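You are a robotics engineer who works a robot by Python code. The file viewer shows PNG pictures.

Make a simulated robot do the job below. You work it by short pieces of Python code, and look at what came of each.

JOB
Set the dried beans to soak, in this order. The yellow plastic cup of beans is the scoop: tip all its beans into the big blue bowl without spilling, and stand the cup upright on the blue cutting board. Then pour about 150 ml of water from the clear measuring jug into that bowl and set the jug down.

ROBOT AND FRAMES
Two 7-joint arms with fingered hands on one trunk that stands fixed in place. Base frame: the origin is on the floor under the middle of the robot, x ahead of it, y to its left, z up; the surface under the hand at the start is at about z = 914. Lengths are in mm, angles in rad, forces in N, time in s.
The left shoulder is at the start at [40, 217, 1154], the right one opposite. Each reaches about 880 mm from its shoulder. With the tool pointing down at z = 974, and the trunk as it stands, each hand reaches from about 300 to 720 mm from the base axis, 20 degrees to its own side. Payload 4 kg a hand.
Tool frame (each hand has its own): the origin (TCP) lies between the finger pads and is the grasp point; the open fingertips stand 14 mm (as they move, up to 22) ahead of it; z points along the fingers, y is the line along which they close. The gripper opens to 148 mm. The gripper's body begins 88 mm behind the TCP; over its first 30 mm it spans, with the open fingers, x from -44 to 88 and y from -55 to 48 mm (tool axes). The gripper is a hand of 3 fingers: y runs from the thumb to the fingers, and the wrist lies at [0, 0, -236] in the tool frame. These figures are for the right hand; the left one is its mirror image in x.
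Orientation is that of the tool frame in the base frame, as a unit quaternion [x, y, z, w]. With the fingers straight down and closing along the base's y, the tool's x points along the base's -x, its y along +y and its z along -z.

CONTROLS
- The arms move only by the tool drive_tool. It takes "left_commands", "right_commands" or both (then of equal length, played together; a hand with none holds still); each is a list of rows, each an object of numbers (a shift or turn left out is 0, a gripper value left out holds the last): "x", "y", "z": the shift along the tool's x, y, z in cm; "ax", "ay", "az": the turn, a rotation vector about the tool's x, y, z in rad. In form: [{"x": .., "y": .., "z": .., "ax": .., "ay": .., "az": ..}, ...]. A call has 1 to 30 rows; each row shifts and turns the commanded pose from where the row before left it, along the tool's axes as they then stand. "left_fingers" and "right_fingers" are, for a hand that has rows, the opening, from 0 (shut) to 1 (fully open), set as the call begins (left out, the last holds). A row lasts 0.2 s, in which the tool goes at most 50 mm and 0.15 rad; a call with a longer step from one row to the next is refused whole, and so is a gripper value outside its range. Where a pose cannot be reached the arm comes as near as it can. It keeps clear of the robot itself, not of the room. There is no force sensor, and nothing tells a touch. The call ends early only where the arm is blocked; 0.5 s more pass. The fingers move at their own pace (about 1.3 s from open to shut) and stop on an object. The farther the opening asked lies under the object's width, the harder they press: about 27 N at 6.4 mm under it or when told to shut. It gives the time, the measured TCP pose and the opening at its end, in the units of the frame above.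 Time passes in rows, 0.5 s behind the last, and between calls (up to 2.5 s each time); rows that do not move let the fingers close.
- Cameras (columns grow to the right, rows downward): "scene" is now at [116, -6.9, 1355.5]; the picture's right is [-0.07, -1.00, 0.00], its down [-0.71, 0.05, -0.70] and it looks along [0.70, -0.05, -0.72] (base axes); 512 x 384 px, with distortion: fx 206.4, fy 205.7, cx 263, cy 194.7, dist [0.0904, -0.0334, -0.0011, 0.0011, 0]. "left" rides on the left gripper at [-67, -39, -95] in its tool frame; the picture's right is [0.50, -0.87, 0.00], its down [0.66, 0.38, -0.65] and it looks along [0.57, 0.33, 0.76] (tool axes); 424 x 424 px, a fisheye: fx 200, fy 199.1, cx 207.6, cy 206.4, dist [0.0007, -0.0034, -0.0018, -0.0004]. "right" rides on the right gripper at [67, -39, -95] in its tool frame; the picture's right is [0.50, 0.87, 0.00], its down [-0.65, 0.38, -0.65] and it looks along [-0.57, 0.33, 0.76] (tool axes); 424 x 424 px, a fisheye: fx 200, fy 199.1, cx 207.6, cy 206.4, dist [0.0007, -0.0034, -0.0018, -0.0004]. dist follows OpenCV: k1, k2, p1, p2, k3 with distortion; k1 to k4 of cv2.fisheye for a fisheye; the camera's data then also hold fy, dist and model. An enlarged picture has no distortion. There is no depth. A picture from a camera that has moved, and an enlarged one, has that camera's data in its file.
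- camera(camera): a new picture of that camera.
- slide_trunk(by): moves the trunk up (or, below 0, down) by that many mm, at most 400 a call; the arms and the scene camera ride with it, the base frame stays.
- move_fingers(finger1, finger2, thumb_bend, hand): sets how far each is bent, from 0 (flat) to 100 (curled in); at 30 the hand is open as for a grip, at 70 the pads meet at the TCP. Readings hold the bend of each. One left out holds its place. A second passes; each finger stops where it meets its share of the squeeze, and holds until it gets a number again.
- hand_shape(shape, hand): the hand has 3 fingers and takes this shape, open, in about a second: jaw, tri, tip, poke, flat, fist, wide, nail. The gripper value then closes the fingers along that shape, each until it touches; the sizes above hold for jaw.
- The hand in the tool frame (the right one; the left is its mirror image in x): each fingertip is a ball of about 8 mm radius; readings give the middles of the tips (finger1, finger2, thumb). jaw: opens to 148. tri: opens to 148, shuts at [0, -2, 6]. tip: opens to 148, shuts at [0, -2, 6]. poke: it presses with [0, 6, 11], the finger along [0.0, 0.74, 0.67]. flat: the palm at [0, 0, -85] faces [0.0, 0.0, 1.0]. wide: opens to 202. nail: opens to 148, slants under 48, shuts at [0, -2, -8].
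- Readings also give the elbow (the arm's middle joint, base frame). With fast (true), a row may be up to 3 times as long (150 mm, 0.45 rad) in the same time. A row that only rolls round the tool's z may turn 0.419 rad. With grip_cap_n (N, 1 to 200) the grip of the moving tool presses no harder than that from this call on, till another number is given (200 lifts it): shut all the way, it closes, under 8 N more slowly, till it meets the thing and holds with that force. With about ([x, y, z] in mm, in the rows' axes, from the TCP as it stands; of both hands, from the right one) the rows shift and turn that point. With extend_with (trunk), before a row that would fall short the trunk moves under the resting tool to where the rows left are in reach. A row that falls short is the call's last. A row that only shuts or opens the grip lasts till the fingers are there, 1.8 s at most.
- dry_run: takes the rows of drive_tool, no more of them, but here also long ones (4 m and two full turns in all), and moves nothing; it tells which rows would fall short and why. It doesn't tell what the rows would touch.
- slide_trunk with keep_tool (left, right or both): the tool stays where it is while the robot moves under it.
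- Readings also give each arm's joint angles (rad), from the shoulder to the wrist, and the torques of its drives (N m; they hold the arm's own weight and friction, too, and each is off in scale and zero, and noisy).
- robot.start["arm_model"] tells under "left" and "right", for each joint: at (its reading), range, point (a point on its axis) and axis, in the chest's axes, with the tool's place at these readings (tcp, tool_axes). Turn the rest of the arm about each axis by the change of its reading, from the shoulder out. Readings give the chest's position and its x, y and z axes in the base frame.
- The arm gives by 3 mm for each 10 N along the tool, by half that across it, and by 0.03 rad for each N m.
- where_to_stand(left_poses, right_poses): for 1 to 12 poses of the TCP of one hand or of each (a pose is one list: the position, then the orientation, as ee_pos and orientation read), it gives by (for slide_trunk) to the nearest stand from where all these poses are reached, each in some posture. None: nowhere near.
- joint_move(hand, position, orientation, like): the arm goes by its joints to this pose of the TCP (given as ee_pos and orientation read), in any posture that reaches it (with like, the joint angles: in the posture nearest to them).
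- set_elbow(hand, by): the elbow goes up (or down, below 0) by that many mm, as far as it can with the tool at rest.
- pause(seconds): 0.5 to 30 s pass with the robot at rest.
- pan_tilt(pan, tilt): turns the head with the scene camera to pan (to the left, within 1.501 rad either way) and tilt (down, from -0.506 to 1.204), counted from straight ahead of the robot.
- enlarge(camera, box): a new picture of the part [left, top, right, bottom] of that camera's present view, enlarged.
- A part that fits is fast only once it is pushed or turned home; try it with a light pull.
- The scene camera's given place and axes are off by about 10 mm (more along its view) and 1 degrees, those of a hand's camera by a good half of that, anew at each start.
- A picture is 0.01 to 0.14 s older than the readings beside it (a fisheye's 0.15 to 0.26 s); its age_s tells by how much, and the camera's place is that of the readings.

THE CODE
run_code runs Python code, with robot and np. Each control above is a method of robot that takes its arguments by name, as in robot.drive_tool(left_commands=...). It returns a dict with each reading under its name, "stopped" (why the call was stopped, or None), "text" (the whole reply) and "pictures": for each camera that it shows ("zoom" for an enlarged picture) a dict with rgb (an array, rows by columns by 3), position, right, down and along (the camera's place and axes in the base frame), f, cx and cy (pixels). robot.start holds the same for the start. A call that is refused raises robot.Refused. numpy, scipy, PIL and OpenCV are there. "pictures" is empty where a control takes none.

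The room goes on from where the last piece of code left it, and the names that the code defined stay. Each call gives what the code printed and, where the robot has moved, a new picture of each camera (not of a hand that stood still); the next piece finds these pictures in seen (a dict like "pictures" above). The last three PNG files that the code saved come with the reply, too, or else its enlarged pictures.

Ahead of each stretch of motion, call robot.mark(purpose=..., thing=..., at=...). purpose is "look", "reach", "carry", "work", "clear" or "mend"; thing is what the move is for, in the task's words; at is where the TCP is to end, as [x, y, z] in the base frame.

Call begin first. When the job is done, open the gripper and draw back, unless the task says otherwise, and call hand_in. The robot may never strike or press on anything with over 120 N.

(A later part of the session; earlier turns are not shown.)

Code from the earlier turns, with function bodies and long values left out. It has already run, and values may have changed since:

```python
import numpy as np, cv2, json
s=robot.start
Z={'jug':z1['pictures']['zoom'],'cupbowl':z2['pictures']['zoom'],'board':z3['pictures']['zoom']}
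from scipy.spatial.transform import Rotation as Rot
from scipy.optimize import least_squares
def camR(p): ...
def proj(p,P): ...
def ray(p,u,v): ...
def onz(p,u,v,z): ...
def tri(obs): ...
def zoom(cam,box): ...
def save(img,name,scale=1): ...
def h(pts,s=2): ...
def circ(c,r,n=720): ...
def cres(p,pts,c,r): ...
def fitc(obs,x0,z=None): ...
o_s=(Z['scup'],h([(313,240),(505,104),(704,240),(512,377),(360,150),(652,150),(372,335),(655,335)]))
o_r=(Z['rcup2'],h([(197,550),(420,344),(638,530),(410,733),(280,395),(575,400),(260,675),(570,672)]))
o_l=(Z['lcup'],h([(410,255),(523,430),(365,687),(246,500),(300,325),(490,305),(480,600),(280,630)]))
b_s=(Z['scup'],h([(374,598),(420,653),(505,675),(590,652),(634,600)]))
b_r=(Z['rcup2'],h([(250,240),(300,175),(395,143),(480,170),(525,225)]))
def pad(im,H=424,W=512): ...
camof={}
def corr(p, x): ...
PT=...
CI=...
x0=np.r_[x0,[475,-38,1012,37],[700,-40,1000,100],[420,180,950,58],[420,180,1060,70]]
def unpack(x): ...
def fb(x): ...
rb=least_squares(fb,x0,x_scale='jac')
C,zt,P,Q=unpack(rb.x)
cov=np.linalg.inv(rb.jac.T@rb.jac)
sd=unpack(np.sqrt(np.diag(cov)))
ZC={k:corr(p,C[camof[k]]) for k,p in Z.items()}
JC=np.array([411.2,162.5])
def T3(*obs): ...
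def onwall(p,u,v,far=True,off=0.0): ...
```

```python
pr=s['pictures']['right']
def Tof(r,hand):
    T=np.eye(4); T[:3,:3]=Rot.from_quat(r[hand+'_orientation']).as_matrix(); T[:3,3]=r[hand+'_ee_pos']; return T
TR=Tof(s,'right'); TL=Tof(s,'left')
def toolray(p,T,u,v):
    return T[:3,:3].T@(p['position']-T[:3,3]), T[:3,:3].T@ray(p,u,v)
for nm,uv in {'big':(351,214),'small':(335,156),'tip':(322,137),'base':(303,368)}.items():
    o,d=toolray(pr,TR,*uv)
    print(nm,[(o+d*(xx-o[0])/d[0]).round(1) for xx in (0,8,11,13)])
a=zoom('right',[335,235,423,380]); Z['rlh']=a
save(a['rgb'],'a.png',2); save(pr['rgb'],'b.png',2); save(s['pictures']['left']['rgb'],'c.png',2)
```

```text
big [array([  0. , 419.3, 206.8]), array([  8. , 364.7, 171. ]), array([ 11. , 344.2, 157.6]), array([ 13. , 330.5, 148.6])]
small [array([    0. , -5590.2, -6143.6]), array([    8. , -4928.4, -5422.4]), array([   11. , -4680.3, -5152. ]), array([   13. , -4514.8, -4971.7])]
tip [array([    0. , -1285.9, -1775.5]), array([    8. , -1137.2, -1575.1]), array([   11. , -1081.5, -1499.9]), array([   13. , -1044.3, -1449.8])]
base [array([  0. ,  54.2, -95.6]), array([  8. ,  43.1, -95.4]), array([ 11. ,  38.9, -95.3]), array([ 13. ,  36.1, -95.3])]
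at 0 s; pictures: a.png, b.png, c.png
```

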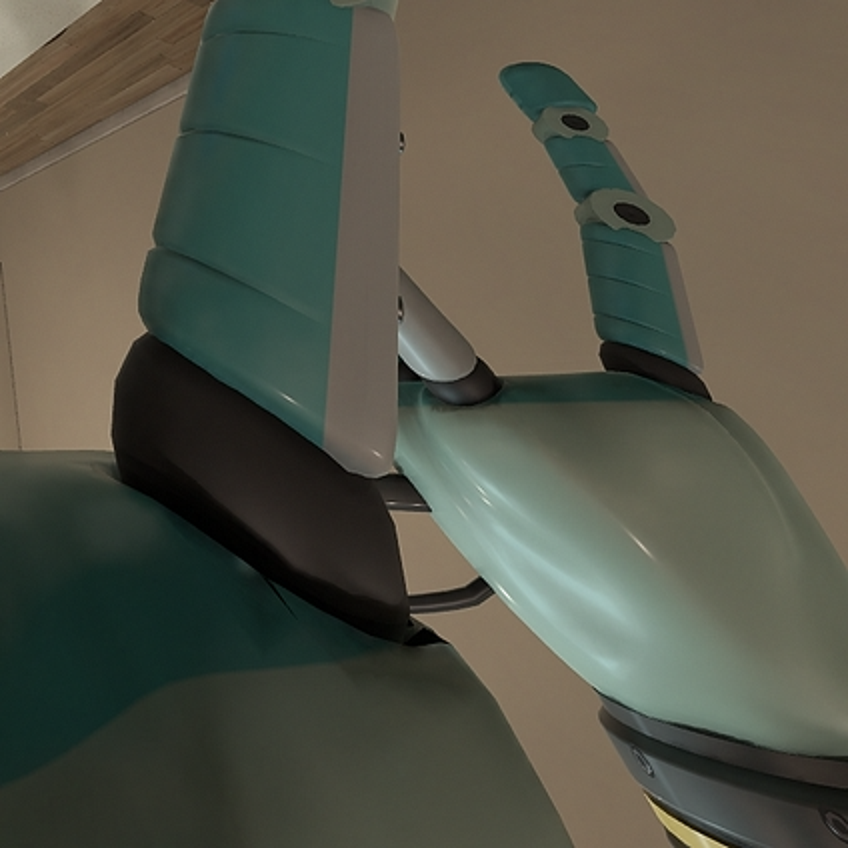

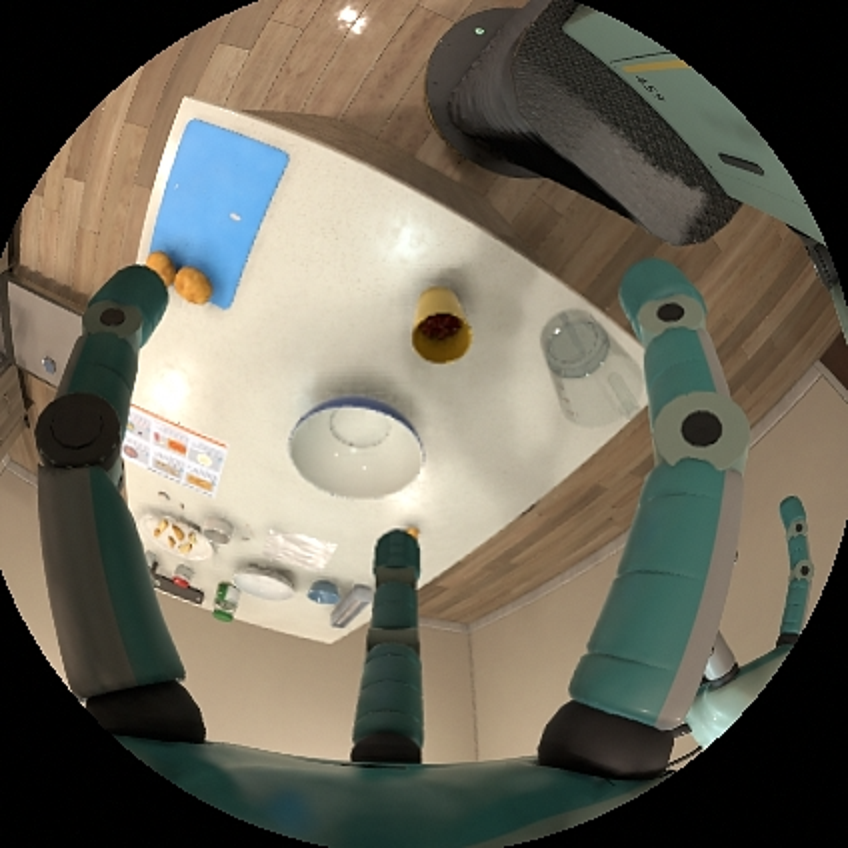

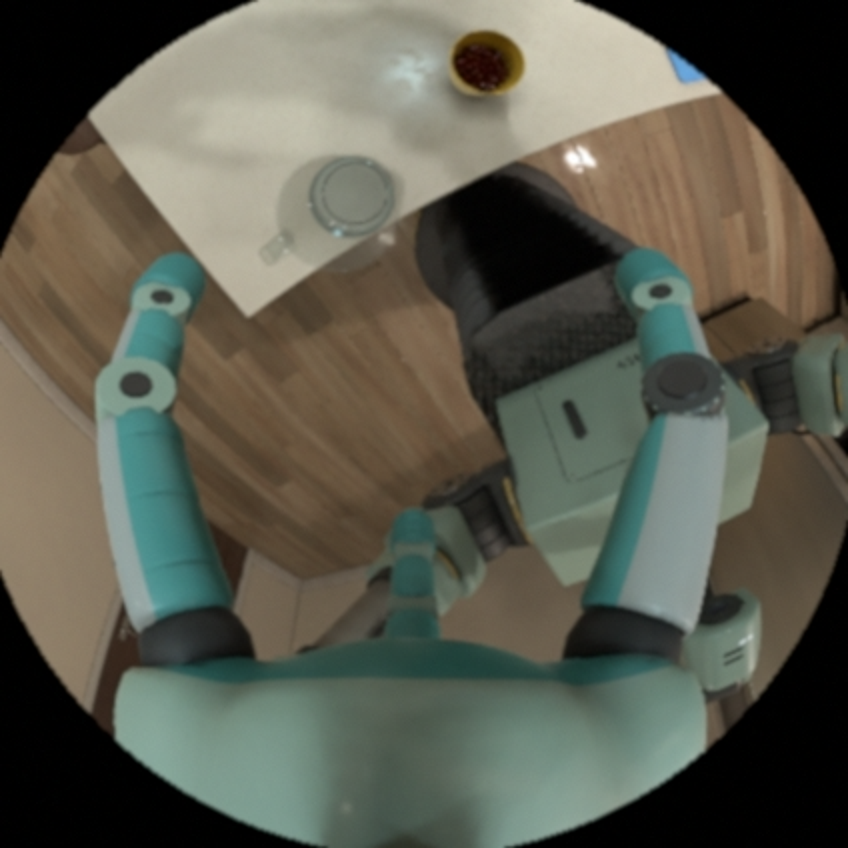

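```python
for nm,uv in {'big':(39,215),'small':(56,158),'tip':(66,143),'base':(73,355)}.items():
    o,d=toolray(pr,TR,*uv)
    print('thumb',nm,[(o+d*(xx-o[0])/d[0]).round(1) for xx in (0,8,10)])
er=np.array([np.cos(np.pi/6),np.sin(np.pi/6),0]); en=np.array([np.sin(np.pi/6),-np.cos(np.pi/6),0])
for nm,uv in {'big':(351,214),'bigout':(374,216),'bigin':(327,214),'small':(335,156),'smallout':(352,156),'tip':(328,143),'base':(303,368),'baseout':(342,358),'basein':(285,346)}.items():
    o,d=toolray(pr,TR,*uv)
    L=[]
    for xx in (0,8,10):
        X=o+d*(xx-o@en)/(d@en); L.append((round(X@er,1),round(X[2],1)))
    print('f1',nm,L)
AM=s['arm_model']
CH0=np.array(s['chest position']); CA0=np.array(s['chest axes']).T
def fk(hand,q,ch=CH0,ca=CA0,full=False):
    m=AM[hand]; R=np.eye(3); t=np.zeros(3); pts=[]
    for i in range(7):
        a=np.array(m['axis'][i]); a=a/np.linalg.norm(a); p=np.array(m['point'][i])
        pts.append(ch+ca@(R@p+t))
        Ri=Rot.from_rotvec(a*(q[i]-m['at'][i])).as_matrix()
        t=R@(p-Ri@p)+t; R=R@Ri
    T=np.eye(4); T[:3,3]=ch+ca@(R@np.array(m['tcp'])+t); T[:3,:3]=ca@R@np.array(m['tool_axes']).T
    return (T,np.array(pts)) if full else T
for hd in('left','right'):
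    print(fk(hd,s[hd+'_joint angles']).round(3)); print(Tof(s,hd).round(3))
print(s['text'])
```

```text
thumb big [array([  0. , -74.9, -52.5]), array([  8. , -70.6, -57.4]), array([ 10. , -69.5, -58.6])]
thumb small [array([  0. , -89. , -17.8]), array([  8. , -83. , -26.9]), array([ 10. , -81.5, -29.1])]
thumb tip [array([  0. , -92.6,  -2.5]), array([  8. , -86.2, -13.4]), array([ 10. , -84.6, -16.1])]
thumb base [array([  0. , -44.3, -94.4]), array([  8. , -43.7, -94.4]), array([ 10. , -43.5, -94.4])]
f1 big [(np.float64(65.4), np.float64(-46.8)), (np.float64(62.2), np.float64(-52.4)), (np.float64(61.4), np.float64(-53.8))]
f1 bigout [(np.float64(73.6), np.float64(-52.6)), (np.float64(69.4), np.float64(-57.5)), (np.float64(68.4), np.float64(-58.7))]
f1 bigin [(np.float64(56.3), np.float64(-41.7)), (np.float64(54.2), np.float64(-47.9)), (np.float64(53.7), np.float64(-49.4))]
f1 small [(np.float64(78.6), np.float64(-8.5)), (np.float64(73.8), np.float64(-18.7)), (np.float64(72.6), np.float64(-21.2))]
f1 smallout [(np.float64(86.5), np.float64(-14.3)), (np.float64(80.8), np.float64(-23.8)), (np.float64(79.4), np.float64(-26.1))]
f1 tip [(np.float64(82.0), np.float64(5.5)), (np.float64(76.8), np.float64(-6.3)), (np.float64(75.5), np.float64(-9.3))]
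f1 base [(np.float64(31.8), np.float64(-94.9)), (np.float64(32.6), np.float64(-94.8)), (np.float64(32.9), np.float64(-94.7))]
f1 baseout [(np.float64(43.7), np.float64(-95.5)), (np.float64(43.1), np.float64(-95.3)), (np.float64(43.0), np.float64(-95.3))]
f1 basein [(np.float64(27.3), np.float64(-86.1)), (np.float64(28.7), np.float64(-87.0)), (np.float64(29.0), np.float64(-87.2))]
[[  -1.       0.002    0.001  366.153]
 [   0.002    1.       0.001  104.076]
 [  -0.001    0.001   -1.    1336.517]
 [   0.       0.       0.       1.   ]]
[[  -1.       0.       0.     369.3  ]
 [   0.       1.       0.002  103.9  ]
 [   0.       0.002   -1.    1335.7  ]
 [   0.       0.       0.       1.   ]]
[[  -1.       0.002    0.002  346.596]
 [   0.002    1.      -0.001 -158.427]
 [  -0.002   -0.001   -1.    1349.418]
 [   0.       0.       0.       1.   ]]
[[  -1.       0.002   -0.002  347.8  ]
 [   0.002    1.      -0.002 -158.7  ]
 [   0.002   -0.002   -1.    1347.8  ]
 [   0.       0.       0.       1.   ]]
time_s: 0.0
left_ee_pos: [369.3, 103.9, 1335.7]
left_orientation: [0.0, 1.0, 0.001, 0.0]
left_opening: 147.6
left_shape: jaw
left_bend: [30.0, 30.0, 30.0]
left_fingertips: [[-71.6, 41.1, 6.1], [70.9, 41.1, 5.9], [-0.5, -82.2, 6.0]]
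left_joint angles: [2.597, 0.358, -1.777, 1.36, -1.639, 2.501, -1.484]
left_joint torques: [11.3, -1.6, 2.82, -4.01, -0.07, -0.2, -0.1]
left_elbow: [229.2, 316.7, 1451.2]
right_ee_pos: [347.8, -158.7, 1347.8]
right_orientation: [0.001, 1.0, -0.001, -0.001]
right_opening: 147.7
right_shape: jaw
right_bend: [30.0, 30.0, 30.0]
right_fingertips: [[71.9, 41.2, 5.8], [-71.0, 40.7, 6.5], [-0.2, -81.9, 6.6]]
right_joint angles: [2.616, 0.483, -1.728, 1.415, -1.834, 2.716, 1.482]
right_joint torques: [11.41, -2.25, 3.76, -4.24, 0.06, 0.07, -0.02]
right_elbow: [215.9, -360.0, 1444.8]
trunk travel left (down, up): [-325.0, 181.0]
chest position: [5.9, -0.7, 1153.3]
chest axes: [[1.0, -0.0004, -0.0035], [0.0004, 1.0, 0.0003], [0.0035, -0.0003, 1.0]]
head pan, tilt: [-0.072, 0.792]
at 0 s; pictures: none, as the robot has not moved
```

```python
def Rz(a): return Rot.from_euler('z',a,degrees=True).as_matrix()
def Rv(ax,a): ax=np.array(ax,float); return Rot.from_rotvec(ax/np.linalg.norm(ax)*np.radians(a)).as_matrix()
def side(az,pitch,up=1):
    z=np.array([np.cos(np.radians(az))*np.cos(np.radians(pitch)),np.sin(np.radians(az))*np.cos(np.radians(pitch)),-np.sin(np.radians(pitch))])
    x=np.array([0,0,1.])-z*z[2]; x=up*x/np.linalg.norm(x); return np.stack([x,np.cross(z,x),z],1)
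def mk(R,p): T=np.eye(4); T[:3,:3]=R; T[:3,3]=p; return T
def ik(hand,T,q0,ch=CH0,w=0.02,qref=None):
    rg=np.array(AM[hand]['range']); qref=np.array(q0 if qref is None else qref)
    def f(q):
        F=fk(hand,q,ch); return np.r_[(F[:3,3]-T[:3,3])/100,Rot.from_matrix(F[:3,:3]@T[:3,:3].T).as_rotvec()*2,w*(q-qref)]
    r=least_squares(f,np.clip(q0,rg[:,0]+1e-3,rg[:,1]-1e-3),bounds=(rg[:,0],rg[:,1]),max_nfev=60)
    return r.x,float(np.linalg.norm(r.fun[:3])*100),float(np.linalg.norm(r.fun[3:6])/2)
rng=np.random.default_rng(0)
def allik(hand,T,n=25,ch=CH0):
    rg=np.array(AM[hand]['range']); out=[]
    for _ in range(n):
        q,e,a=ik(hand,T,rng.uniform(rg[:,0],rg[:,1]),ch,w=0.002)
        if e<1 and a<.01: out.append(np.r_[q,fk(hand,q,ch,True)[1][3]])
    out=np.array(out); 
    return out[np.argsort(out[:,-1])] if len(out) else out
np.set_printoptions(precision=2,suppress=True,linewidth=160)
for up in (1,-1):
    print('right cup up',up); print(allik('right',mk(side(40,10,up),[490,-62,971])))
print('left jug'); print(allik('left',mk(side(-93,0,-1),[416,255,997])))
```

```text
right cup up 1
Traceback (most recent call last):
  File "code11", line 24, in <module>
    print('right cup up',up); print(allik('right',mk(side(40,10,up),[490,-62,971])))
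                                    ~~~~~^^^^^^^^^^^^^^^^^^^^^^^^^^^^^^^^^^^^^^^^^^
  File "code11", line 19, in allik
    if e<1 and a<.01: out.append(np.r_[q,fk(hand,q,ch,True)[1][3]])
                                         ~~^^^^^^^^^^^^^^^^
  File "code10", line 18, in fk
    pts.append(ch+ca@(R@p+t))
                  ~~^^~~~~~~
ValueError: matmul: Input operand 0 does not have enough dimensions (has 0, gufunc core with signature (n?,k),(k,m?)->(n?,m?) requires 1)
at 0 s; pictures: none, as the robot has not moved
```

```python
def allik(hand,T,n=25,ch=CH0):
    rg=np.array(AM[hand]['range']); out=[]
    for _ in range(n):
        q,e,a=ik(hand,T,rng.uniform(rg[:,0],rg[:,1]),ch,w=0.002)
        if e<1 and a<.01: out.append(np.r_[q,fk(hand,q,ch,full=True)[1][3]])
    out=np.array(out); 
    return out[np.argsort(out[:,-1])] if len(out) else out
for up in (1,-1):
    print('right cup up',up); print(allik('right',mk(side(40,10,up),[490,-62,971])))
print('left jug'); print(allik('left',mk(side(-93,0,-1),[416,255,997])))
```

```text
right cup up 1
[[   0.17   -0.17    0.1     2.38    1.23   -1.69    1.55  132.92 -159.43  803.89]
 [   0.18    0.16   -0.15    2.38   -2.86    1.36   -2.16  135.29 -270.6   803.91]
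 [   0.18    0.16   -0.15    2.38   -2.86    1.36   -2.16  135.31 -270.75  803.94]
 [   0.19    0.21   -0.19    2.38   -2.86    1.31   -2.08  137.74 -288.63  807.82]
 [   0.19    0.21   -0.19    2.38   -2.86    1.31   -2.08  137.82 -289.21  807.97]
 [   0.19    0.22   -0.2     2.38   -2.86    1.3    -2.07  138.14 -291.3   808.5 ]
 [   0.19    0.22   -0.2     2.38   -2.86    1.3    -2.07  138.25 -292.04  808.69]
 [   0.19    0.23   -0.2     2.38   -2.86    1.29   -2.06  138.47 -293.5   809.07]
 [   0.19    0.23   -0.2     2.38   -2.86    1.29   -2.06  138.65 -294.67  809.38]
 [   0.21   -0.37    0.27    2.38    1.32   -1.92    1.46  142.3   -92.51  824.43]
 [   0.21   -0.38    0.28    2.38    1.32   -1.93    1.46  142.94  -89.6   825.74]
 [   0.22   -0.4     0.3     2.38    1.33   -1.96    1.45  144.57  -82.43  829.12]
 [   0.85    0.88   -1.27    2.38    0.12   -0.88    3.    239.21 -480.23  992.96]
 [   1.09    0.9    -1.58    2.38   -0.04   -0.93   -3.    263.46 -484.99 1038.86]
 [   1.1     0.9    -1.59    2.38    2.61    0.93   -0.35  263.97 -484.97 1039.81]]
right cup up -1
[[   0.18    0.16   -0.14    2.38   -2.86    1.36    0.97  135.21 -269.18  803.67]
 [   0.18    0.16   -0.15    2.38   -2.86    1.36    0.98  135.29 -269.87  803.8 ]
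 [   0.3     0.51   -0.47    2.38    0.75   -1.05   -1.04  162.76 -384.37  851.46]
 [   0.46    0.7    -0.74    2.38    0.51   -0.92   -0.72  190.45 -437.39  901.99]
 [   0.77    0.86   -1.17    2.38    2.86    0.88    2.44  230.33 -475.97  976.28]
 [   0.97    0.9    -1.43    2.38    2.7     0.9     2.67  251.67 -483.95 1016.55]
 [   1.27    0.89   -1.8     2.38   -0.13   -0.98    0.33  281.01 -482.23 1072.46]
 [   1.32    0.88   -1.87    2.38    2.45    1.01    3.    286.69 -480.15 1083.29]
 [   1.35    0.88   -1.9     2.38   -0.16   -1.01    0.42  288.87 -479.21 1087.53]
 [   1.41    0.86   -1.98    2.38   -0.19   -1.04    0.49  295.44 -475.83 1100.16]
 [   1.49    0.83   -2.08    2.38   -0.22   -1.08    0.59  304.39 -469.86 1117.43]
 [   1.64    0.76   -2.29    2.38    2.23    1.19   -3.    323.28 -451.55 1154.04]
 [   1.68    0.73   -2.34    2.38   -0.27   -1.22    0.84  327.91 -445.69 1163.17]]
left jug
[[   0.61    1.15   -0.75    1.58   -0.79    1.59    2.58  155.95  541.9  1030.78]
 [   0.7     1.19   -0.9     1.58   -0.72    1.57    2.53  159.02  546.06 1045.61]
 [   0.79    1.21   -1.02    1.58   -0.66    1.56    2.49  161.98  548.65 1057.37]
 [   0.85    1.22   -1.1     1.58   -2.86   -1.55    0.23  163.86  549.91 1064.33]
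 [   0.98    1.24   -1.3     1.58   -2.8    -1.54    0.16  168.67  551.87 1079.57]
 [   1.1     1.25   -1.46    1.58   -0.5     1.53    2.35  173.06  552.63 1091.59]
 [   1.3     1.24   -1.72    1.58   -0.42    1.53    2.27  180.76  552.5  1110.28]
 [   1.78    1.14   -2.44    1.58   -2.37   -1.59   -0.23  212.89  540.06 1167.71]]
at 0 s; pictures: none, as the robot has not moved
```

```python
from scipy.spatial.transform import Slerp
CUP=np.array([475.0,-42.1,914.2]); BOWL=np.array([733.0,-41.3,1005.0]); BR=110.3
def lerpT(A,B,t):
    R=Slerp([0,1],Rot.from_matrix([A[:3,:3],B[:3,:3]]))(t).as_matrix(); return mk(R,A[:3,3]*(1-t)+B[:3,3]*t)
def tp(T,P): return np.atleast_2d(P)@T[:3,:3].T+T[:3,3]
AZG,PG=35,10
RG=side(AZG,PG); HG=56
TG=mk(RG,CUP+[0,0,HG]-RG@np.array([0,-26,-3]))
CinT=np.linalg.inv(TG)@mk(Rz(AZG),CUP)     # cup frame: origin base centre, x = grasp azimuth, z up
def cup_pose(tilt,az,spin,lip,sgn=1):
    # sgn=1: mouth toward the thumb side (left)
    R=Rz(az)@Rv([1,0,0],-sgn*tilt)@Rz(sgn*spin)
    L=Rz(az)@Rv([1,0,0],-sgn*tilt)@np.array([0,sgn*37,100.])
    return mk(R,np.array(lip)-L)
def cup_pts():
    return np.vstack([circ([0,0,z],29.5+7.4*z/100,36) for z in np.linspace(0,100,11)])
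def hand_pts(rf,rt,mir=1):
    P=[];Rr=[]
    for ang,r in((30,rf),(150,rf),(270,rt)):
        e=np.array([np.cos(np.radians(ang)),np.sin(np.radians(ang)),0])
        for t in np.linspace(0,1,12):
            P.append(e*(30+(r-30)*t+8*np.sin(np.pi*t))+[0,0,-98+110*t]); Rr.append(10)
    for z,r in((-88,50),(-110,52),(-136,50),(-170,45),(-200,45),(-236,50)):
        for p in circ([0,0,z],r,24): P.append(p); Rr.append(0)
    P.append([mir*67,-39,-100]); Rr.append(22); P.append([mir*55,-32,-125]); Rr.append(20)
    return np.array(P),np.array(Rr)
def bowl_clear(P,Rr=0):
    rr=np.linalg.norm(P[:,:2]-BOWL[:2],axis=1)
    prof=np.array([[52,927],[68,935],[84,950],[97,970],[106,990],[110,1005]]); 
    t=np.linspace(0,5,100); pr_=np.stack([np.interp(t,range(6),prof[:,0]),np.interp(t,range(6),prof[:,1])],1)
    d=np.sqrt((rr[:,None]-pr_[:,0])**2+(P[:,2][:,None]-pr_[:,1])**2).min(1)-Rr
    return d.min()
HP,HRr=hand_pts(32,67)
def pour_key(az,tilt,spin,back,z,sgn=1):
    d=Rz(az)@np.array([0,sgn,0.]); lip=np.r_[BOWL[:2]-back*d[:2],z]
    return cup_pose(tilt,az,spin,lip,sgn)
q=ik('right',TG,[0.46,0.7,-0.74,2.38,0.51,-0.92,2.42])[0]; print('G',q,fk('right',q,full=True)[1][3],TG[:3,3])
keys=[('lift',mk(Rz(AZG),CUP+[10,0,60])),('up',mk(Rz(AZG),CUP+[110,-30,115]))]
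for tilt,spin,back,z in((20,0,50,1120),(45,0,35,1090),(60,0,30,1070),(75,-5,28,1048),(90,-10,28,1030),(105,-15,26,1018),(120,-15,22,1012),(138,-15,15,1012)):
    keys.append((tilt,pour_key(AZG,tilt,spin,back,z)))
keys+= [('back',pour_key(AZG,90,-10,50,1060)),('b2',mk(Rz(15),[560,-250,1020])),('over',mk(Rz(0),[445,-398,960])),('set',mk(Rz(0),[445,-398,920]))]
Tp=TG
for nm,Tc in keys:
    T=Tc@np.linalg.inv(CinT)
    for t in np.linspace(0,1,5)[1:]: q,e,a=ik('right',lerpT(Tp,T,t),q)
    Tp=T
    print(nm,q,'el',fk('right',q,full=True)[1][3].round(),'err %.1f'%e,'pitch %.0f'%np.degrees(-np.arcsin(T[2,2])),'cup %.0f hand %.0f'%(bowl_clear(tp(Tc,cup_pts())),bowl_clear(tp(T,HP),HRr)),T[:3,3].round())
```

```text
G [ 0.42  0.62 -0.71  2.41  0.44 -1.06  2.48] [ 187.02 -414.4   881.76] [492.33 -61.7  969.68]
lift [ 0.6   0.61 -0.69  2.46  0.65 -1.27  2.58] el [ 236. -412.  912.] err 0.0 pitch 10 cup 106 hand 98 [ 502.  -62. 1030.]
up [ 0.87  0.66 -0.68  2.13  0.89 -1.07  2.4 ] el [ 286. -425.  977.] err 0.0 pitch 10 cup 27 hand 44 [ 602.  -92. 1085.]
20 [ 1.23  0.49 -0.88  1.19  1.32 -0.58  1.27] el [ 362. -369. 1060.] err 0.0 pitch 9 cup 28 hand 68 [ 807. -142. 1100.]
45 [ 1.2   0.5  -0.91  1.3   0.98 -0.56  1.17] el [ 359. -370. 1051.] err 0.0 pitch 7 cup 20 hand 56 [ 799. -131. 1103.]
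60 [ 1.17  0.49 -0.91  1.35  0.79 -0.55  1.09] el [ 356. -368. 1042.] err 0.0 pitch 5 cup 24 hand 45 [ 793. -122. 1102.]
75 [ 1.05  0.44 -0.81  1.41  0.44 -0.48  1.01] el [ 346. -354. 1003.] err 0.0 pitch -2 cup 27 hand 35 [ 784. -112. 1097.]
90 [ 0.95  0.39 -0.74  1.41  0.14 -0.32  0.87] el [ 335. -339.  971.] err 0.0 pitch -10 cup 31 hand 17 [ 773. -102. 1093.]
105 [ 0.87  0.35 -0.67  1.38 -0.12 -0.09  0.68] el [ 325. -323.  948.] err 0.0 pitch -17 cup 40 hand -11 [ 760.  -87. 1090.]
120 [ 0.88  0.36 -0.71  1.38 -0.25 -0.02  0.55] el [ 325. -327.  949.] err 0.0 pitch -18 cup 56 hand -17 [ 747.  -67. 1089.]
138 [ 0.9   0.38 -0.78  1.41 -0.39  0.03  0.41] el [ 327. -333.  955.] err 0.0 pitch -17 cup 78 hand -19 [ 729.  -42. 1087.]
back [ 1.04  0.44 -0.8   1.37  0.22 -0.31  0.88] el [ 346. -354. 1002.] err 0.0 pitch -10 cup 60 hand 45 [ 786. -120. 1123.]
b2 [ 0.45  0.67 -0.04  2.3   0.99 -1.36  2.29] el [ 193. -442.  908.] err 0.0 pitch 10 cup 133 hand 134 [ 570. -274. 1075.]
over [-0.22  0.65  0.6   2.45  1.02 -1.13  2.1 ] el [   5. -452.  875.] err 0.0 pitch 10 cup 315 hand 298 [ 448. -424. 1015.]
set [-0.27  0.56  0.56  2.39  0.97 -1.    1.94] el [ -14. -425.  857.] err 0.0 pitch 10 cup 312 hand 299 [ 448. -424.  975.]
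at 0 s; pictures: none, as the robot has not moved
```

```python
def run_keys(keys,q,Tp,hand='right',inv=None,ch=CH0,hp=None,obj=cup_pts):
    inv=np.linalg.inv(CinT) if inv is None else inv; hp=(HP,HRr) if hp is None else hp
    for nm,Tc in keys:
        T=Tc@inv
        for t in np.linspace(0,1,5)[1:]: q,e,a=ik(hand,lerpT(Tp,T,t),q,ch)
        Tp=T
        print(nm,q,'el',fk(hand,q,ch,full=True)[1][3].round(),'err %.1f'%e,'pitch %.0f'%np.degrees(-np.arcsin(T[2,2])),'obj %.0f hand %.0f'%(bowl_clear(tp(Tc,obj())),bowl_clear(tp(T,hp[0]),hp[1])),T[:3,3].round())
    return q
for az in (35,45):
    keys=[('lift',mk(Rz(AZG),CUP+[10,0,60])),('up',mk(Rz(AZG),CUP+[110,-40,115]))]
    for tilt,spin,back,z in((20,3,50,1118),(45,8,35,1090),(60,12,30,1066),(75,18,28,1040),(90,24,28,1018),(105,26,26,1004),(120,26,22,998),(138,24,15,1000)):
        keys.append((tilt,pour_key(az,tilt,spin,back,z)))
    keys+= [('back',pour_key(az,90,20,50,1060)),('b2',mk(Rz(15),[560,-250,1020])),('over',mk(Rz(0),[445,-398,960])),('set',mk(Rz(0),[445,-398,920]))]
    q=ik('right',TG,[0.6,0.78,-0.95,2.38,0.3,-0.9,2.6])[0]; print('G',q,fk('right',q,full=True)[1][3])
    run_keys(keys,q,TG)
```

```text
G [ 0.55  0.72 -0.91  2.41  0.31 -1.04  2.7 ] [ 208.72 -440.97  917.02]
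lift [ 0.73  0.72 -0.88  2.46  0.54 -1.21  2.76] el [ 250. -439.  951.] err 0.0 pitch 10 obj 106 hand 98 [ 502.  -62. 1030.]
up [ 0.99  0.78 -0.88  2.13  0.79 -0.93  2.54] el [ 282. -458. 1019.] err 0.0 pitch 10 obj 28 hand 46 [ 602. -102. 1085.]
20 [ 1.32  0.53 -1.08  1.13  1.57 -0.49  1.11] el [ 364. -379. 1088.] err 0.1 pitch 10 obj 26 hand 69 [ 808. -141. 1098.]
45 [ 1.37  0.53 -1.14  1.18  1.43 -0.52  0.88] el [ 366. -379. 1100.] err 0.0 pitch 13 obj 20 hand 56 [ 802. -128. 1103.]
60 [ 1.4   0.53 -1.19  1.22  1.31 -0.56  0.8 ] el [ 368. -378. 1108.] err 0.0 pitch 15 obj 20 hand 43 [ 797. -118. 1097.]
75 [ 1.44  0.51 -1.26  1.26  1.21 -0.66  0.75] el [ 372. -372. 1119.] err 0.0 pitch 20 obj 19 hand 32 [ 792. -106. 1087.]
90 [ 1.47  0.48 -1.33  1.32  1.07 -0.81  0.76] el [ 378. -360. 1129.] err 0.0 pitch 24 obj 19 hand 26 [ 785.  -93. 1078.]
105 [ 1.46  0.45 -1.36  1.42  0.84 -0.96  0.84] el [ 382. -350. 1124.] err 0.0 pitch 22 obj 27 hand 27 [ 775.  -77. 1073.]
120 [ 1.44  0.42 -1.4   1.51  0.62 -1.1   0.88] el [ 385. -338. 1113.] err 0.0 pitch 17 obj 44 hand 11 [ 762.  -59. 1071.]
138 [ 1.4   0.38 -1.47  1.6   0.37 -1.22  0.87] el [ 388. -325. 1098.] err 0.0 pitch 8 obj 72 hand -9 [ 744.  -34. 1073.]
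back [ 1.52  0.51 -1.32  1.28  1.12 -0.74  0.69] el [ 375. -368. 1146.] err 0.0 pitch 20 obj 60 hand 40 [ 797. -112. 1120.]
b2 [ 0.56  1.   -0.39  2.3   0.76 -1.09  2.63] el [ 175. -518.  992.] err 0.0 pitch 10 obj 133 hand 134 [ 570. -274. 1075.]
over [-0.51  0.97  0.53  2.45  0.6  -0.84  2.54] el [ -30. -527.  972.] err 0.0 pitch 10 obj 315 hand 298 [ 448. -424. 1015.]
set [-0.51  0.88  0.44  2.39  0.49 -0.73  2.46] el [ -42. -507.  947.] err 0.0 pitch 10 obj 312 hand 299 [ 448. -424.  975.]
G [ 0.55  0.72 -0.91  2.41  0.31 -1.04  2.7 ] [ 208.72 -440.97  917.02]
lift [ 0.73  0.72 -0.88  2.46  0.54 -1.21  2.76] el [ 250. -439.  951.] err 0.0 pitch 10 obj 106 hand 98 [ 502.  -62. 1030.]
up [ 0.99  0.78 -0.88  2.13  0.79 -0.93  2.54] el [ 282. -458. 1019.] err 0.0 pitch 10 obj 28 hand 46 [ 602. -102. 1085.]
20 [ 1.31  0.34 -0.73  0.76  1.98 -0.85  0.54] el [ 386. -320. 1084.] err 0.1 pitch 10 obj 26 hand 69 [ 824. -126. 1098.]
45 [ 1.3   0.36 -0.77  0.87  1.85 -0.84  0.28] el [ 384. -326. 1083.] err 0.0 pitch 13 obj 20 hand 56 [ 816. -115. 1103.]
60 [ 1.3   0.38 -0.82  0.95  1.73 -0.83  0.17] el [ 382. -331. 1082.] err 0.0 pitch 15 obj 20 hand 43 [ 809. -106. 1097.]
75 [ 1.32  0.39 -0.9   1.04  1.58 -0.84  0.13] el [ 382. -334. 1086.] err 0.0 pitch 20 obj 19 hand 32 [ 802.  -95. 1087.]
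90 [ 1.34  0.4  -0.99  1.16  1.35 -0.88  0.19] el [ 382. -336. 1090.] err 0.0 pitch 24 obj 19 hand 26 [ 794.  -83. 1078.]
105 [ 1.3   0.41 -1.03  1.32  1.04 -0.91  0.29] el [ 379. -338. 1077.] err 0.0 pitch 22 obj 27 hand 27 [ 781.  -69. 1073.]
120 [ 1.24  0.4  -1.04  1.47  0.74 -0.96  0.34] el [ 374. -335. 1056.] err 0.0 pitch 17 obj 44 hand 11 [ 765.  -53. 1071.]
138 [ 1.16  0.39 -1.07  1.6   0.4  -0.96  0.32] el [ 367. -331. 1028.] err 0.0 pitch 8 obj 72 hand -9 [ 743.  -32. 1073.]
back [ 1.38  0.39 -0.92  1.07  1.43 -0.87  0.07] el [ 386. -334. 1105.] err 0.0 pitch 20 obj 60 hand 40 [ 808. -100. 1120.]
b2 [ 0.45  0.64 -0.02  2.3   1.01 -1.39  2.27] el [ 196. -434.  902.] err 0.0 pitch 10 obj 133 hand 134 [ 570. -274. 1075.]
over [-0.2   0.62  0.61  2.45  1.05 -1.17  2.07] el [  10. -444.  868.] err 0.0 pitch 10 obj 315 hand 298 [ 448. -424. 1015.]
set [-0.25  0.53  0.58  2.39  1.01 -1.04  1.91] el [  -9. -416.  851.] err 0.0 pitch 10 obj 312 hand 299 [ 448. -424.  975.]
at 0 s; pictures: none, as the robot has not moved
```

```python
def rows_between(Ts,T0,maxs=49,maxa=0.145):
    rows=[]; A=T0
    for B in Ts:
        D=np.linalg.inv(A)@B; rv=Rot.from_matrix(D[:3,:3]).as_rotvec(); t=D[:3,3]/10
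        rows.append(dict(x=float(t[0]),y=float(t[1]),z=float(t[2]),ax=float(rv[0]),ay=float(rv[1]),az=float(rv[2]))); A=B
    return rows
TPRE=TG.copy(); TPRE[:3,3]=TG[:3,3]+RG@np.array([0,5,-105])+[0,0,32]
q0=np.array(s['right_joint angles'])
for qi in ([0.55,0.85,-0.95,2.45,0.3,-0.9,2.6],[0.2,0.8,-0.6,2.45,0.3,-0.9,2.4]):
    qp,e,a=ik('right',TPRE,qi); print(TPRE[:3,3],qp,e,a,fk('right',qp,full=True)[1][3])
    for t in np.linspace(0,1,11):
        T,pts=fk('right',q0*(1-t)+qp*t,full=True); print(round(t,1),T[:3,3].round(),T[:3,2].round(2),'wr',pts[5].round(),'el',pts[3].round())
r=robot.dry_run(right_commands=rows_between([lerpT(TR,TPRE,t) for t in np.linspace(0,1,7)[1:]]+[TG],TR)); print(r['text'])
```

```text
[ 410.5  -125.11 1019.91] [ 0.34  1.1  -0.68  2.51  0.28 -0.55  2.64] 31.26660235235908 0.1645035750263239 [ 125.23 -533.56  989.64]
0.0 [ 347. -158. 1349.] [ 0. -0. -1.] wr [ 346. -158. 1585.] el [ 215. -360. 1443.]
0.1 [ 381. -138. 1280.] [-0.08  0.12 -0.99] wr [ 401. -167. 1513.] el [ 267. -381. 1392.]
0.2 [ 390. -101. 1220.] [-0.2   0.33 -0.92] wr [ 437. -178. 1438.] el [ 304. -400. 1332.]
0.3 [ 381.  -61. 1182.] [-0.32  0.56 -0.77] wr [ 456. -192. 1363.] el [ 325. -420. 1267.]
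0.4 [ 368.  -28. 1169.] [-0.39  0.76 -0.52] wr [ 460. -208. 1291.] el [ 330. -439. 1201.]
0.5 [ 364.  -11. 1174.] [-0.36  0.91 -0.21] wr [ 449. -225. 1224.] el [ 318. -457. 1140.]
0.6 [ 377.  -12. 1180.] [-0.21  0.98  0.07] wr [ 427. -242. 1164.] el [ 293. -474. 1085.]
0.7 [ 404.  -30. 1172.] [0.04 0.97 0.25] wr [ 395. -258. 1114.] el [ 258. -491. 1042.]
0.8 [ 432.  -60. 1139.] [0.32 0.91 0.28] wr [ 356. -273. 1074.] el [ 215. -506. 1011.]
0.9 [ 447.  -96. 1081.] [0.57 0.81 0.15] wr [ 312. -286. 1046.] el [ 170. -521.  994.]
1.0 [ 437. -134. 1005.] [ 0.72  0.68 -0.1 ] wr [ 266. -295. 1028.] el [ 125. -534.  990.]
[ 410.5  -125.11 1019.91] [ 0.24  1.02 -0.52  2.51  0.5  -0.58  2.42] 31.260413820455547 0.16451790472897465 [ 114.62 -520.92  962.92]
0.0 [ 347. -158. 1349.] [ 0. -0. -1.] wr [ 346. -158. 1585.] el [ 215. -360. 1443.]
0.1 [ 376. -131. 1280.] [-0.1   0.14 -0.99] wr [ 401. -163. 1513.] el [ 270. -378. 1391.]
0.2 [ 379.  -90. 1224.] [-0.24  0.35 -0.91] wr [ 437. -172. 1437.] el [ 310. -396. 1329.]
0.3 [ 365.  -47. 1193.] [-0.38  0.58 -0.72] wr [ 455. -184. 1363.] el [ 332. -413. 1261.]
0.4 [ 350.  -16. 1191.] [-0.46  0.78 -0.42] wr [ 459. -199. 1291.] el [ 337. -430. 1191.]
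0.5 [ 350.   -4. 1205.] [-0.42  0.9  -0.08] wr [ 449. -217. 1225.] el [ 326. -447. 1126.]
0.6 [ 371.  -12. 1216.] [-0.24  0.95  0.21] wr [ 428. -235. 1165.] el [ 299. -463. 1068.]
0.7 [ 406.  -35. 1204.] [0.04 0.92 0.38] wr [ 396. -253. 1115.] el [ 261. -479. 1021.]
0.8 [ 440.  -67. 1163.] [0.35 0.86 0.37] wr [ 357. -270. 1075.] el [ 214. -494.  987.]
0.9 [ 454. -101. 1092.] [0.6  0.77 0.2 ] wr [ 313. -284. 1046.] el [ 164. -508.  968.]
1.0 [ 437. -134. 1005.] [ 0.72  0.68 -0.1 ] wr [ 266. -295. 1028.] el [ 115. -521.  963.]
right hand would fall short: row 4, 5, 6, 7 (row 4: joint 3, 7 at its end (1 is at the shoulder); short by 44.0 mm and 0.349 rad; another posture of the arm reaches the last pose; with extend_with the robot looks for a place from which the rows are in reach)
right fingertips at the last pose, as now bent (base frame): [[531.0, -83.0, 1040.0], [511.0, -97.0, 900.0], [450.0, 11.0, 970.0]]
at 0 s; pictures: scene
```

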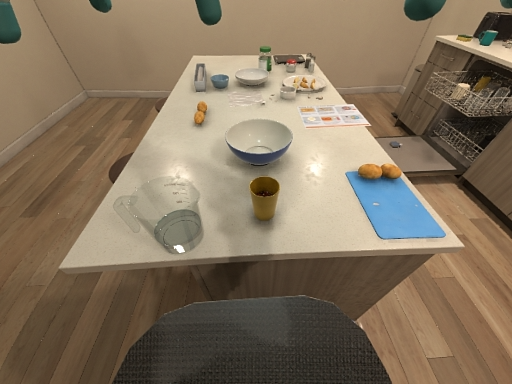

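```python
for AZ in (50,56,62):
  for PG_ in (10,):
    RG_=side(AZ,PG_); TG_=mk(RG_,CUP+[0,0,HG]-RG_@np.array([0,-26,-3]))
    TP_=TG_.copy(); TP_[:3,3]=TG_[:3,3]+RG_@np.array([0,5,-100])+[0,0,30]
    for qi in ([0.2,0.6,-0.4,2.4,0.8,-0.9,2.2],[0.5,0.8,-0.8,2.4,0.3,-0.9,2.6],[1.4,0.9,-1.9,2.4,-0.2,-0.9,-2.6],[1.4,0.9,-1.9,2.4,2.4,0.9,-0.1],[0.2,0.6,-0.4,2.4,-2.6,0.9,-1.5]):
        qp,e,a=ik('right',TP_,qi); qg,e2,a2=ik('right',TG_,qp)
        print(AZ,qp,'%.1f'%e,fk('right',qp,full=True)[1][3].round(),'|',qg,'%.1f'%e2,fk('right',qg,full=True)[1][3].round())
```

```text
50 [ 0.28  1.   -0.38  2.47  1.1  -0.67  1.97] 0.0 [ 125. -519.  964.] | [ 0.42  0.66 -0.57  2.26  0.97 -0.8   1.91] 0.0 [ 186. -428.  892.]
50 [ 0.63  1.22 -0.89  2.47  0.54 -0.42  2.47] 0.0 [ 144. -552. 1046.] | [ 0.71  0.87 -1.01  2.26  0.5  -0.56  2.42] 0.0 [ 220. -479.  970.]
50 [ 1.52  1.27 -1.95  2.47 -0.4  -0.43 -2.79] 0.0 [ 177. -557. 1136.] | [ 1.38  0.92 -1.89  2.26 -0.37 -0.62 -2.73] 0.0 [ 279. -491. 1098.]
50 [ 1.49  1.27 -1.91  2.47  2.55  0.43  0.1 ] 0.0 [ 176. -557. 1133.] | [ 1.36  0.93 -1.86  2.26  2.48  0.61  0.07] 0.0 [ 277. -491. 1094.]
50 [ 0.23  0.92 -0.27  2.47 -2.33  0.78 -1.65] 0.0 [ 121. -502.  938.] | [ 0.38  0.62 -0.51  2.26 -2.56  0.85 -1.73] 0.0 [ 181. -417.  880.]
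56 [ 0.28  0.95 -0.29  2.35  1.52 -0.72  1.59] 0.0 [ 130. -510.  952.] | [ 0.4   0.62 -0.48  2.18  1.29 -0.85  1.62] 0.0 [ 187. -417.  883.]
56 [ 1.    1.28 -1.29  2.35  0.57 -0.15  2.35] 0.1 [ 158. -558. 1089.] | [ 0.9   0.93 -1.23  2.18  0.48 -0.34  2.41] 0.0 [ 236. -493. 1012.]
56 [ 1.4   1.28 -1.76  2.35 -0.56 -0.15 -2.77] 0.0 [ 171. -559. 1126.] | [ 1.33  0.95 -1.79  2.18 -0.48 -0.38 -2.77] 0.0 [ 271. -496. 1091.]
56 [ 1.37  1.28 -1.73  2.35  2.56  0.15  0.24] 0.0 [ 170. -559. 1124.] | [ 1.3   0.95 -1.76  2.18  2.52  0.37  0.13] 0.0 [ 269. -496. 1086.]
56 [ 0.26  0.89 -0.22  2.35 -2.    0.81 -1.98] 0.0 [ 129. -497.  934.] | [ 0.4   0.6  -0.46  2.18 -2.3   0.87 -1.98] 0.0 [ 186. -413.  880.]
62 [ 0.29  0.78 -0.14  2.23  1.86 -1.02  1.39] 0.0 [ 146. -472.  913.] | [ 0.38  0.5  -0.33  2.1   1.57 -1.06  1.41] 0.0 [ 190. -384.  864.]
62 [ 0.32  0.89 -0.25  2.23  1.85 -0.86  1.34] 0.1 [ 144. -496.  940.] | [ 0.42  0.59 -0.43  2.1   1.55 -0.93  1.42] 0.0 [ 194. -409.  882.]
62 [ 2.04  1.1  -2.57  2.23 -1.64 -0.46 -1.45] 0.1 [ 214. -535. 1214.] | [ 1.8   0.76 -2.45  2.1  -1.13 -0.67 -1.79] 0.0 [ 318. -454. 1195.]
62 [ 1.25  1.27 -1.55  2.23  2.81 -0.11  0.11] 0.0 [ 173. -556. 1111.] | [ 1.21  0.95 -1.61  2.1   2.73  0.12  0.01] 0.0 [ 262. -498. 1070.]
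62 [ 0.29  0.78 -0.13  2.23 -1.83  1.02 -2.29] 0.0 [ 146. -471.  912.] | [ 0.4   0.54 -0.38  2.1  -2.11  1.   -2.26] 0.0 [ 192. -396.  872.]
at 0 s; pictures: none, as the robot has not moved
```

```python
AZG,PG=54,13
RG=side(AZG,PG); TG=mk(RG,CUP+[0,0,HG]-RG@np.array([0,-26,-4]))
TPRE=TG.copy(); TPRE[:3,3]=TG[:3,3]+RG@np.array([0,5,-100])+[0,0,26]
qp,e,a=ik('right',TPRE,[0.45,1.08,-0.55,2.37,1.1,-0.55,1.9]); print(TPRE[:3,3],qp,e,a,fk('right',qp,full=True)[1][3])
for t in np.linspace(0,1,11):
    T,pts=fk('right',q0*(1-t)+qp*t,full=True); print(round(t,1),T[:3,3].round(),T[:3,2].round(2),'wr',pts[5].round(),'el',pts[3].round())
qg,e,a=ik('right',TG,qp); print(qg,fk('right',qg,full=True)[1].round())
```

```text
[ 445.1 -136.  1017.8] [ 0.49  1.13 -0.6   2.4   1.22 -0.55  1.89] 0.0036556082812049095 4.937226448301539e-05 [ 144.39 -539.29 1013.31]
0.0 [ 347. -158. 1349.] [ 0. -0. -1.] wr [ 346. -158. 1585.] el [ 215. -360. 1443.]
0.1 [ 361. -129. 1293.] [-0.15  0.17 -0.97] wr [ 395. -170. 1522.] el [ 263. -381. 1395.]
0.2 [ 353.  -90. 1255.] [-0.32  0.4  -0.86] wr [ 429. -185. 1457.] el [ 298. -402. 1339.]
0.3 [ 336.  -54. 1248.] [-0.48  0.63 -0.61] wr [ 450. -203. 1391.] el [ 318. -422. 1279.]
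0.4 [ 329.  -34. 1267.] [-0.55  0.8  -0.25] wr [ 457. -222. 1326.] el [ 324. -442. 1218.]
0.5 [ 346.  -34. 1294.] [-0.45  0.88  0.12] wr [ 453. -242. 1266.] el [ 315. -461. 1161.]
0.6 [ 388.  -51. 1304.] [-0.21  0.89  0.4 ] wr [ 438. -262. 1211.] el [ 294. -479. 1110.]
0.7 [ 441.  -78. 1279.] [0.11 0.86 0.49] wr [ 414. -281. 1163.] el [ 263. -496. 1068.]
0.8 [ 480. -103. 1214.] [0.41 0.83 0.39] wr [ 384. -298. 1123.] el [ 226. -512. 1038.]
0.9 [ 486. -122. 1120.] [0.58 0.8  0.12] wr [ 348. -312. 1092.] el [ 185. -526. 1019.]
1.0 [ 445. -136. 1018.] [ 0.57  0.79 -0.22] wr [ 310. -322. 1071.] el [ 144. -539. 1013.]
[ 0.56  0.76 -0.72  2.22  1.05 -0.73  1.92] [[  42. -147. 1154.]
 [  42. -217. 1154.]
 [  84. -292. 1087.]
 [ 209. -454.  930.]
 [ 275. -391.  950.]
 [ 363. -240. 1022.]
 [ 395. -197. 1010.]]
at 0 s; pictures: none, as the robot has not moved
```

```python
LP,LRr=hand_pts(82,82,-1); LW=tp(TL,LP)
HPo,HRo=hand_pts(46,82)
def chk(T):
    W=tp(T,HPo); d=np.linalg.norm(W[:,None]-LW[None],axis=2)-HRo[:,None]-LRr[None]
    dc=np.hypot(np.maximum(np.linalg.norm(W[:,:2]-CUP[:2],axis=1)-37,0),np.maximum(W[:,2]-1014,0))-HRo
    dj=np.hypot(np.maximum(np.linalg.norm(W[:,:2]-JC,axis=1)-72,0),np.maximum(W[:,2]-1060,0))-HRo
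    return 'left %.0f cup %.0f jug %.0f low %.0f'%(d.min(),dc.min(),dj.min(),(W[:,2]-HRo).min())
qm=np.array([1.6,0.95,-1.3,1.95,-1.75,1.75,1.55])
TM=fk('right',qm); q=q0
path1=[lerpT(TR,TM,t) for t in (np.linspace(0,1,9)[1:])]
for T in path1:
    q,e,a=ik('right',T,q); print(T[:3,3].round(),T[:3,2].round(2),q,chk(T))
for t in np.linspace(0,1,11):
    T,pts=fk('right',q*(1-t)+qp*t,full=True); print(round(t,1),T[:3,3].round(),T[:3,2].round(2),chk(T))
rows=rows_between(path1,TR); print(rows[0]); print(robot.dry_run(right_commands=rows)['text'])
```

```text
[ 360. -162. 1308.] [ 0.01  0.05 -1.  ] [ 2.46  0.57 -1.57  1.56 -1.8   2.57  1.65] left 141 cup 287 jug 319 low 1282
[ 371. -165. 1269.] [ 0.02  0.11 -0.99] [ 2.33  0.65 -1.47  1.68 -1.76  2.43  1.75] left 142 cup 249 jug 293 low 1239
[ 383. -168. 1230.] [ 0.03  0.17 -0.99] [ 2.2   0.71 -1.41  1.78 -1.74  2.3   1.8 ] left 146 cup 212 jug 270 low 1195
[ 395. -171. 1191.] [ 0.03  0.22 -0.97] [ 2.09  0.77 -1.37  1.86 -1.73  2.18  1.81] left 159 cup 176 jug 251 low 1152
[ 407. -174. 1151.] [ 0.03  0.28 -0.96] [ 1.97  0.83 -1.35  1.92 -1.73  2.06  1.78] left 177 cup 141 jug 237 low 1109
[ 418. -177. 1112.] [ 0.02  0.33 -0.94] [ 1.86  0.88 -1.34  1.96 -1.73  1.94  1.73] left 202 cup 108 jug 228 low 1066
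[ 430. -180. 1073.] [ 0.01  0.38 -0.92] [ 1.75  0.92 -1.34  1.97 -1.73  1.83  1.66] left 230 cup 79 jug 225 low 1024
[ 442. -184. 1033.] [-0.    0.43 -0.9 ] [ 1.64  0.96 -1.35  1.95 -1.72  1.72  1.56] left 262 cup 59 jug 228 low 982
0.0 [ 442. -184. 1033.] [-0.    0.43 -0.9 ] left 262 cup 59 jug 228 low 982
0.1 [ 406. -131. 1047.] [-0.13  0.66 -0.74] left 241 cup 48 jug 173 low 977
0.2 [ 378.  -92. 1080.] [-0.21  0.84 -0.5 ] left 213 cup 52 jug 145 low 996
0.3 [ 366.  -70. 1123.] [-0.22  0.95 -0.22] left 168 cup 57 jug 152 low 1032
0.4 [ 371.  -65. 1164.] [-0.14  0.99  0.04] left 137 cup 86 jug 135 low 1073
0.5 [ 394.  -73. 1192.] [0.01 0.97 0.24] left 114 cup 109 jug 137 low 1088
0.6 [ 425.  -89. 1198.] [0.21 0.92 0.33] left 120 cup 117 jug 146 low 1072
0.7 [ 456. -108. 1179.] [0.4  0.86 0.32] left 158 cup 107 jug 152 low 1057
0.8 [ 475. -123. 1137.] [0.55 0.81 0.19] left 208 cup 80 jug 153 low 1042
0.9 [ 473. -132. 1079.] [ 0.61  0.79 -0.  ] left 242 cup 45 jug 154 low 1028
1.0 [ 445. -136. 1018.] [ 0.57  0.79 -0.22] left 265 cup 49 jug 160 low 966
{'x': -1.186692299959128, 'y': -0.30119978711603607, 'z': 3.928307360077929, 'ax': -0.054916034448815085, 'ay': -0.014408158975731099, 'az': -0.06397389918182245}
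every row is in reach
right fingertips at the last pose, as now bent (base frame): [[361.0, -179.0, 1029.0], [484.0, -116.0, 1060.0], [483.0, -244.0, 998.0]]
at 0 s; pictures: scene
```

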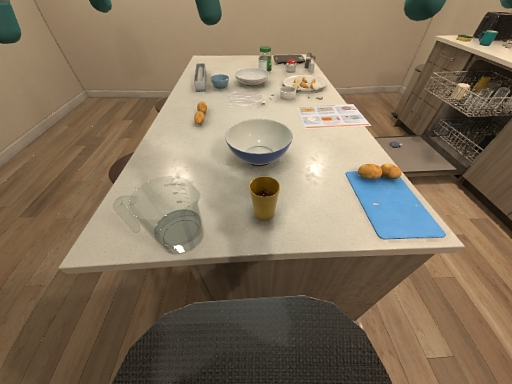

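```python
from scipy.optimize import minimize
def clear_vals(T):
    W=tp(T,HPo[::2]); d=np.linalg.norm(W[:,None]-LW[None,::2],axis=2)-HRo[::2,None]-LRr[None,::2]
    dc=np.hypot(np.maximum(np.linalg.norm(W[:,:2]-CUP[:2],axis=1)-37,0),np.maximum(W[:,2]-1014,0))-HRo[::2]
    return d.min(),dc.min(),(W[:,2]-HRo[::2]).min()
def pathof(qm):
    TM=fk('right',qm); A=[lerpT(TR,TM,t) for t in np.linspace(0,1,5)]; B=[fk('right',qm*(1-t)+qp*t) for t in np.linspace(0,1,9)[1:]]
    return A+B
def cost(qm):
    Ts=pathof(qm); L=0
    for A,B in zip(Ts[:-1],Ts[1:]):
        L+=np.linalg.norm(A[:3,3]-B[:3,3])+60*np.linalg.norm(Rot.from_matrix(A[:3,:3].T@B[:3,:3]).as_rotvec())+100*np.linalg.norm(A[:3,2]-B[:3,2])
    for T in Ts[1:-1]:
        a,b,c=clear_vals(T); L+=0.2*max(0,100-a)**2+0.2*max(0,60-b)**2+0.2*max(0,985-c)**2
    return L+200*max(0,0.55-qm[5])**2*20+200*max(0,qm[3]-2.4)**2*20
r=minimize(cost,[1.2,1.0,-1.2,2.1,-1.3,0.8,1.6],method='Nelder-Mead',options=dict(maxfev=900,xatol=.01,fatol=.5)); qm=r.x; print(qm,r.fun)
TM=fk('right',qm); q=q0
path1=[lerpT(TR,TM,t) for t in (np.linspace(0,1,13)[1:])]
for T in path1:
    q,e,a=ik('right',T,q); print(T[:3,3].round(),T[:3,2].round(2),q,chk(T))
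for t in np.linspace(0,1,11):
    T,pts=fk('right',q*(1-t)+qp*t,full=True); print(round(t,1),T[:3,3].round(),T[:3,2].round(2),chk(T))
```

```text
[ 1.06  1.49 -1.41  2.35  0.59  0.53  1.38] 774.1825245768183
[ 351. -160. 1327.] [-0.03  0.15 -0.99] [ 2.46  0.59 -1.54  1.49 -1.75  2.59  1.78] left 143 cup 306 jug 335 low 1294
[ 354. -162. 1307.] [-0.05  0.3  -0.95] [ 2.31  0.69 -1.37  1.58 -1.64  2.43  2.06] left 142 cup 288 jug 324 low 1262
[ 358. -164. 1287.] [-0.06  0.44 -0.9 ] [ 2.17  0.79 -1.25  1.68 -1.53  2.25  2.29] left 141 cup 270 jug 313 low 1232
[ 361. -165. 1266.] [-0.05  0.57 -0.82] [ 2.04  0.89 -1.16  1.78 -1.42  2.05  2.48] left 143 cup 252 jug 303 low 1204
[ 364. -167. 1246.] [-0.03  0.69 -0.72] [ 1.9   0.99 -1.09  1.87 -1.31  1.83  2.63] left 148 cup 233 jug 294 low 1177
[ 367. -169. 1225.] [ 0.01  0.79 -0.61] [ 1.76  1.1  -1.05  1.97 -1.21  1.6   2.74] left 155 cup 215 jug 286 low 1152
[ 371. -170. 1205.] [ 0.06  0.87 -0.48] [ 1.62  1.22 -1.03  2.06 -1.09  1.35  2.8 ] left 164 cup 198 jug 279 low 1129
[ 374. -172. 1185.] [ 0.12  0.93 -0.35] [ 1.47  1.32 -1.03  2.15 -0.94  1.1   2.8 ] left 176 cup 180 jug 274 low 1109
[ 377. -174. 1164.] [ 0.19  0.96 -0.22] [ 1.32  1.41 -1.06  2.22 -0.74  0.84  2.71] left 189 cup 164 jug 260 low 1091
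[ 380. -175. 1144.] [ 0.26  0.96 -0.08] [ 1.15  1.48 -1.08  2.28 -0.44  0.62  2.48] left 205 cup 148 jug 246 low 1075
[ 384. -177. 1123.] [0.34 0.94 0.05] [ 0.94  1.5  -1.08  2.32  0.03  0.49  2.03] left 222 cup 134 jug 233 low 1061
[ 387. -179. 1103.] [0.42 0.89 0.17] [ 0.72  1.48 -1.05  2.35  0.54  0.5   1.46] left 241 cup 122 jug 222 low 1014
0.0 [ 387. -179. 1103.] [0.42 0.89 0.17] left 241 cup 122 jug 222 low 1014
0.1 [ 400. -173. 1097.] [0.46 0.88 0.14] left 243 cup 111 jug 212 low 1014
0.2 [ 412. -168. 1091.] [0.49 0.86 0.11] left 246 cup 100 jug 204 low 1014
0.3 [ 422. -163. 1083.] [0.52 0.85 0.08] left 251 cup 89 jug 196 low 1015
0.4 [ 431. -159. 1075.] [0.55 0.84 0.04] left 258 cup 79 jug 189 low 1016
0.5 [ 437. -155. 1067.] [0.57 0.82 0.  ] left 265 cup 70 jug 183 low 1015
0.6 [ 442. -151. 1058.] [ 0.58  0.81 -0.04] left 271 cup 62 jug 177 low 1010
0.7 [ 446. -147. 1048.] [ 0.59  0.81 -0.09] left 268 cup 56 jug 172 low 1002
0.8 [ 447. -143. 1038.] [ 0.59  0.8  -0.13] left 266 cup 52 jug 168 low 990
0.9 [ 447. -139. 1028.] [ 0.58  0.79 -0.18] left 265 cup 49 jug 164 low 978
1.0 [ 445. -136. 1018.] [ 0.57  0.79 -0.22] left 265 cup 49 jug 160 low 966
at 0 s; pictures: none, as the robot has not moved
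```

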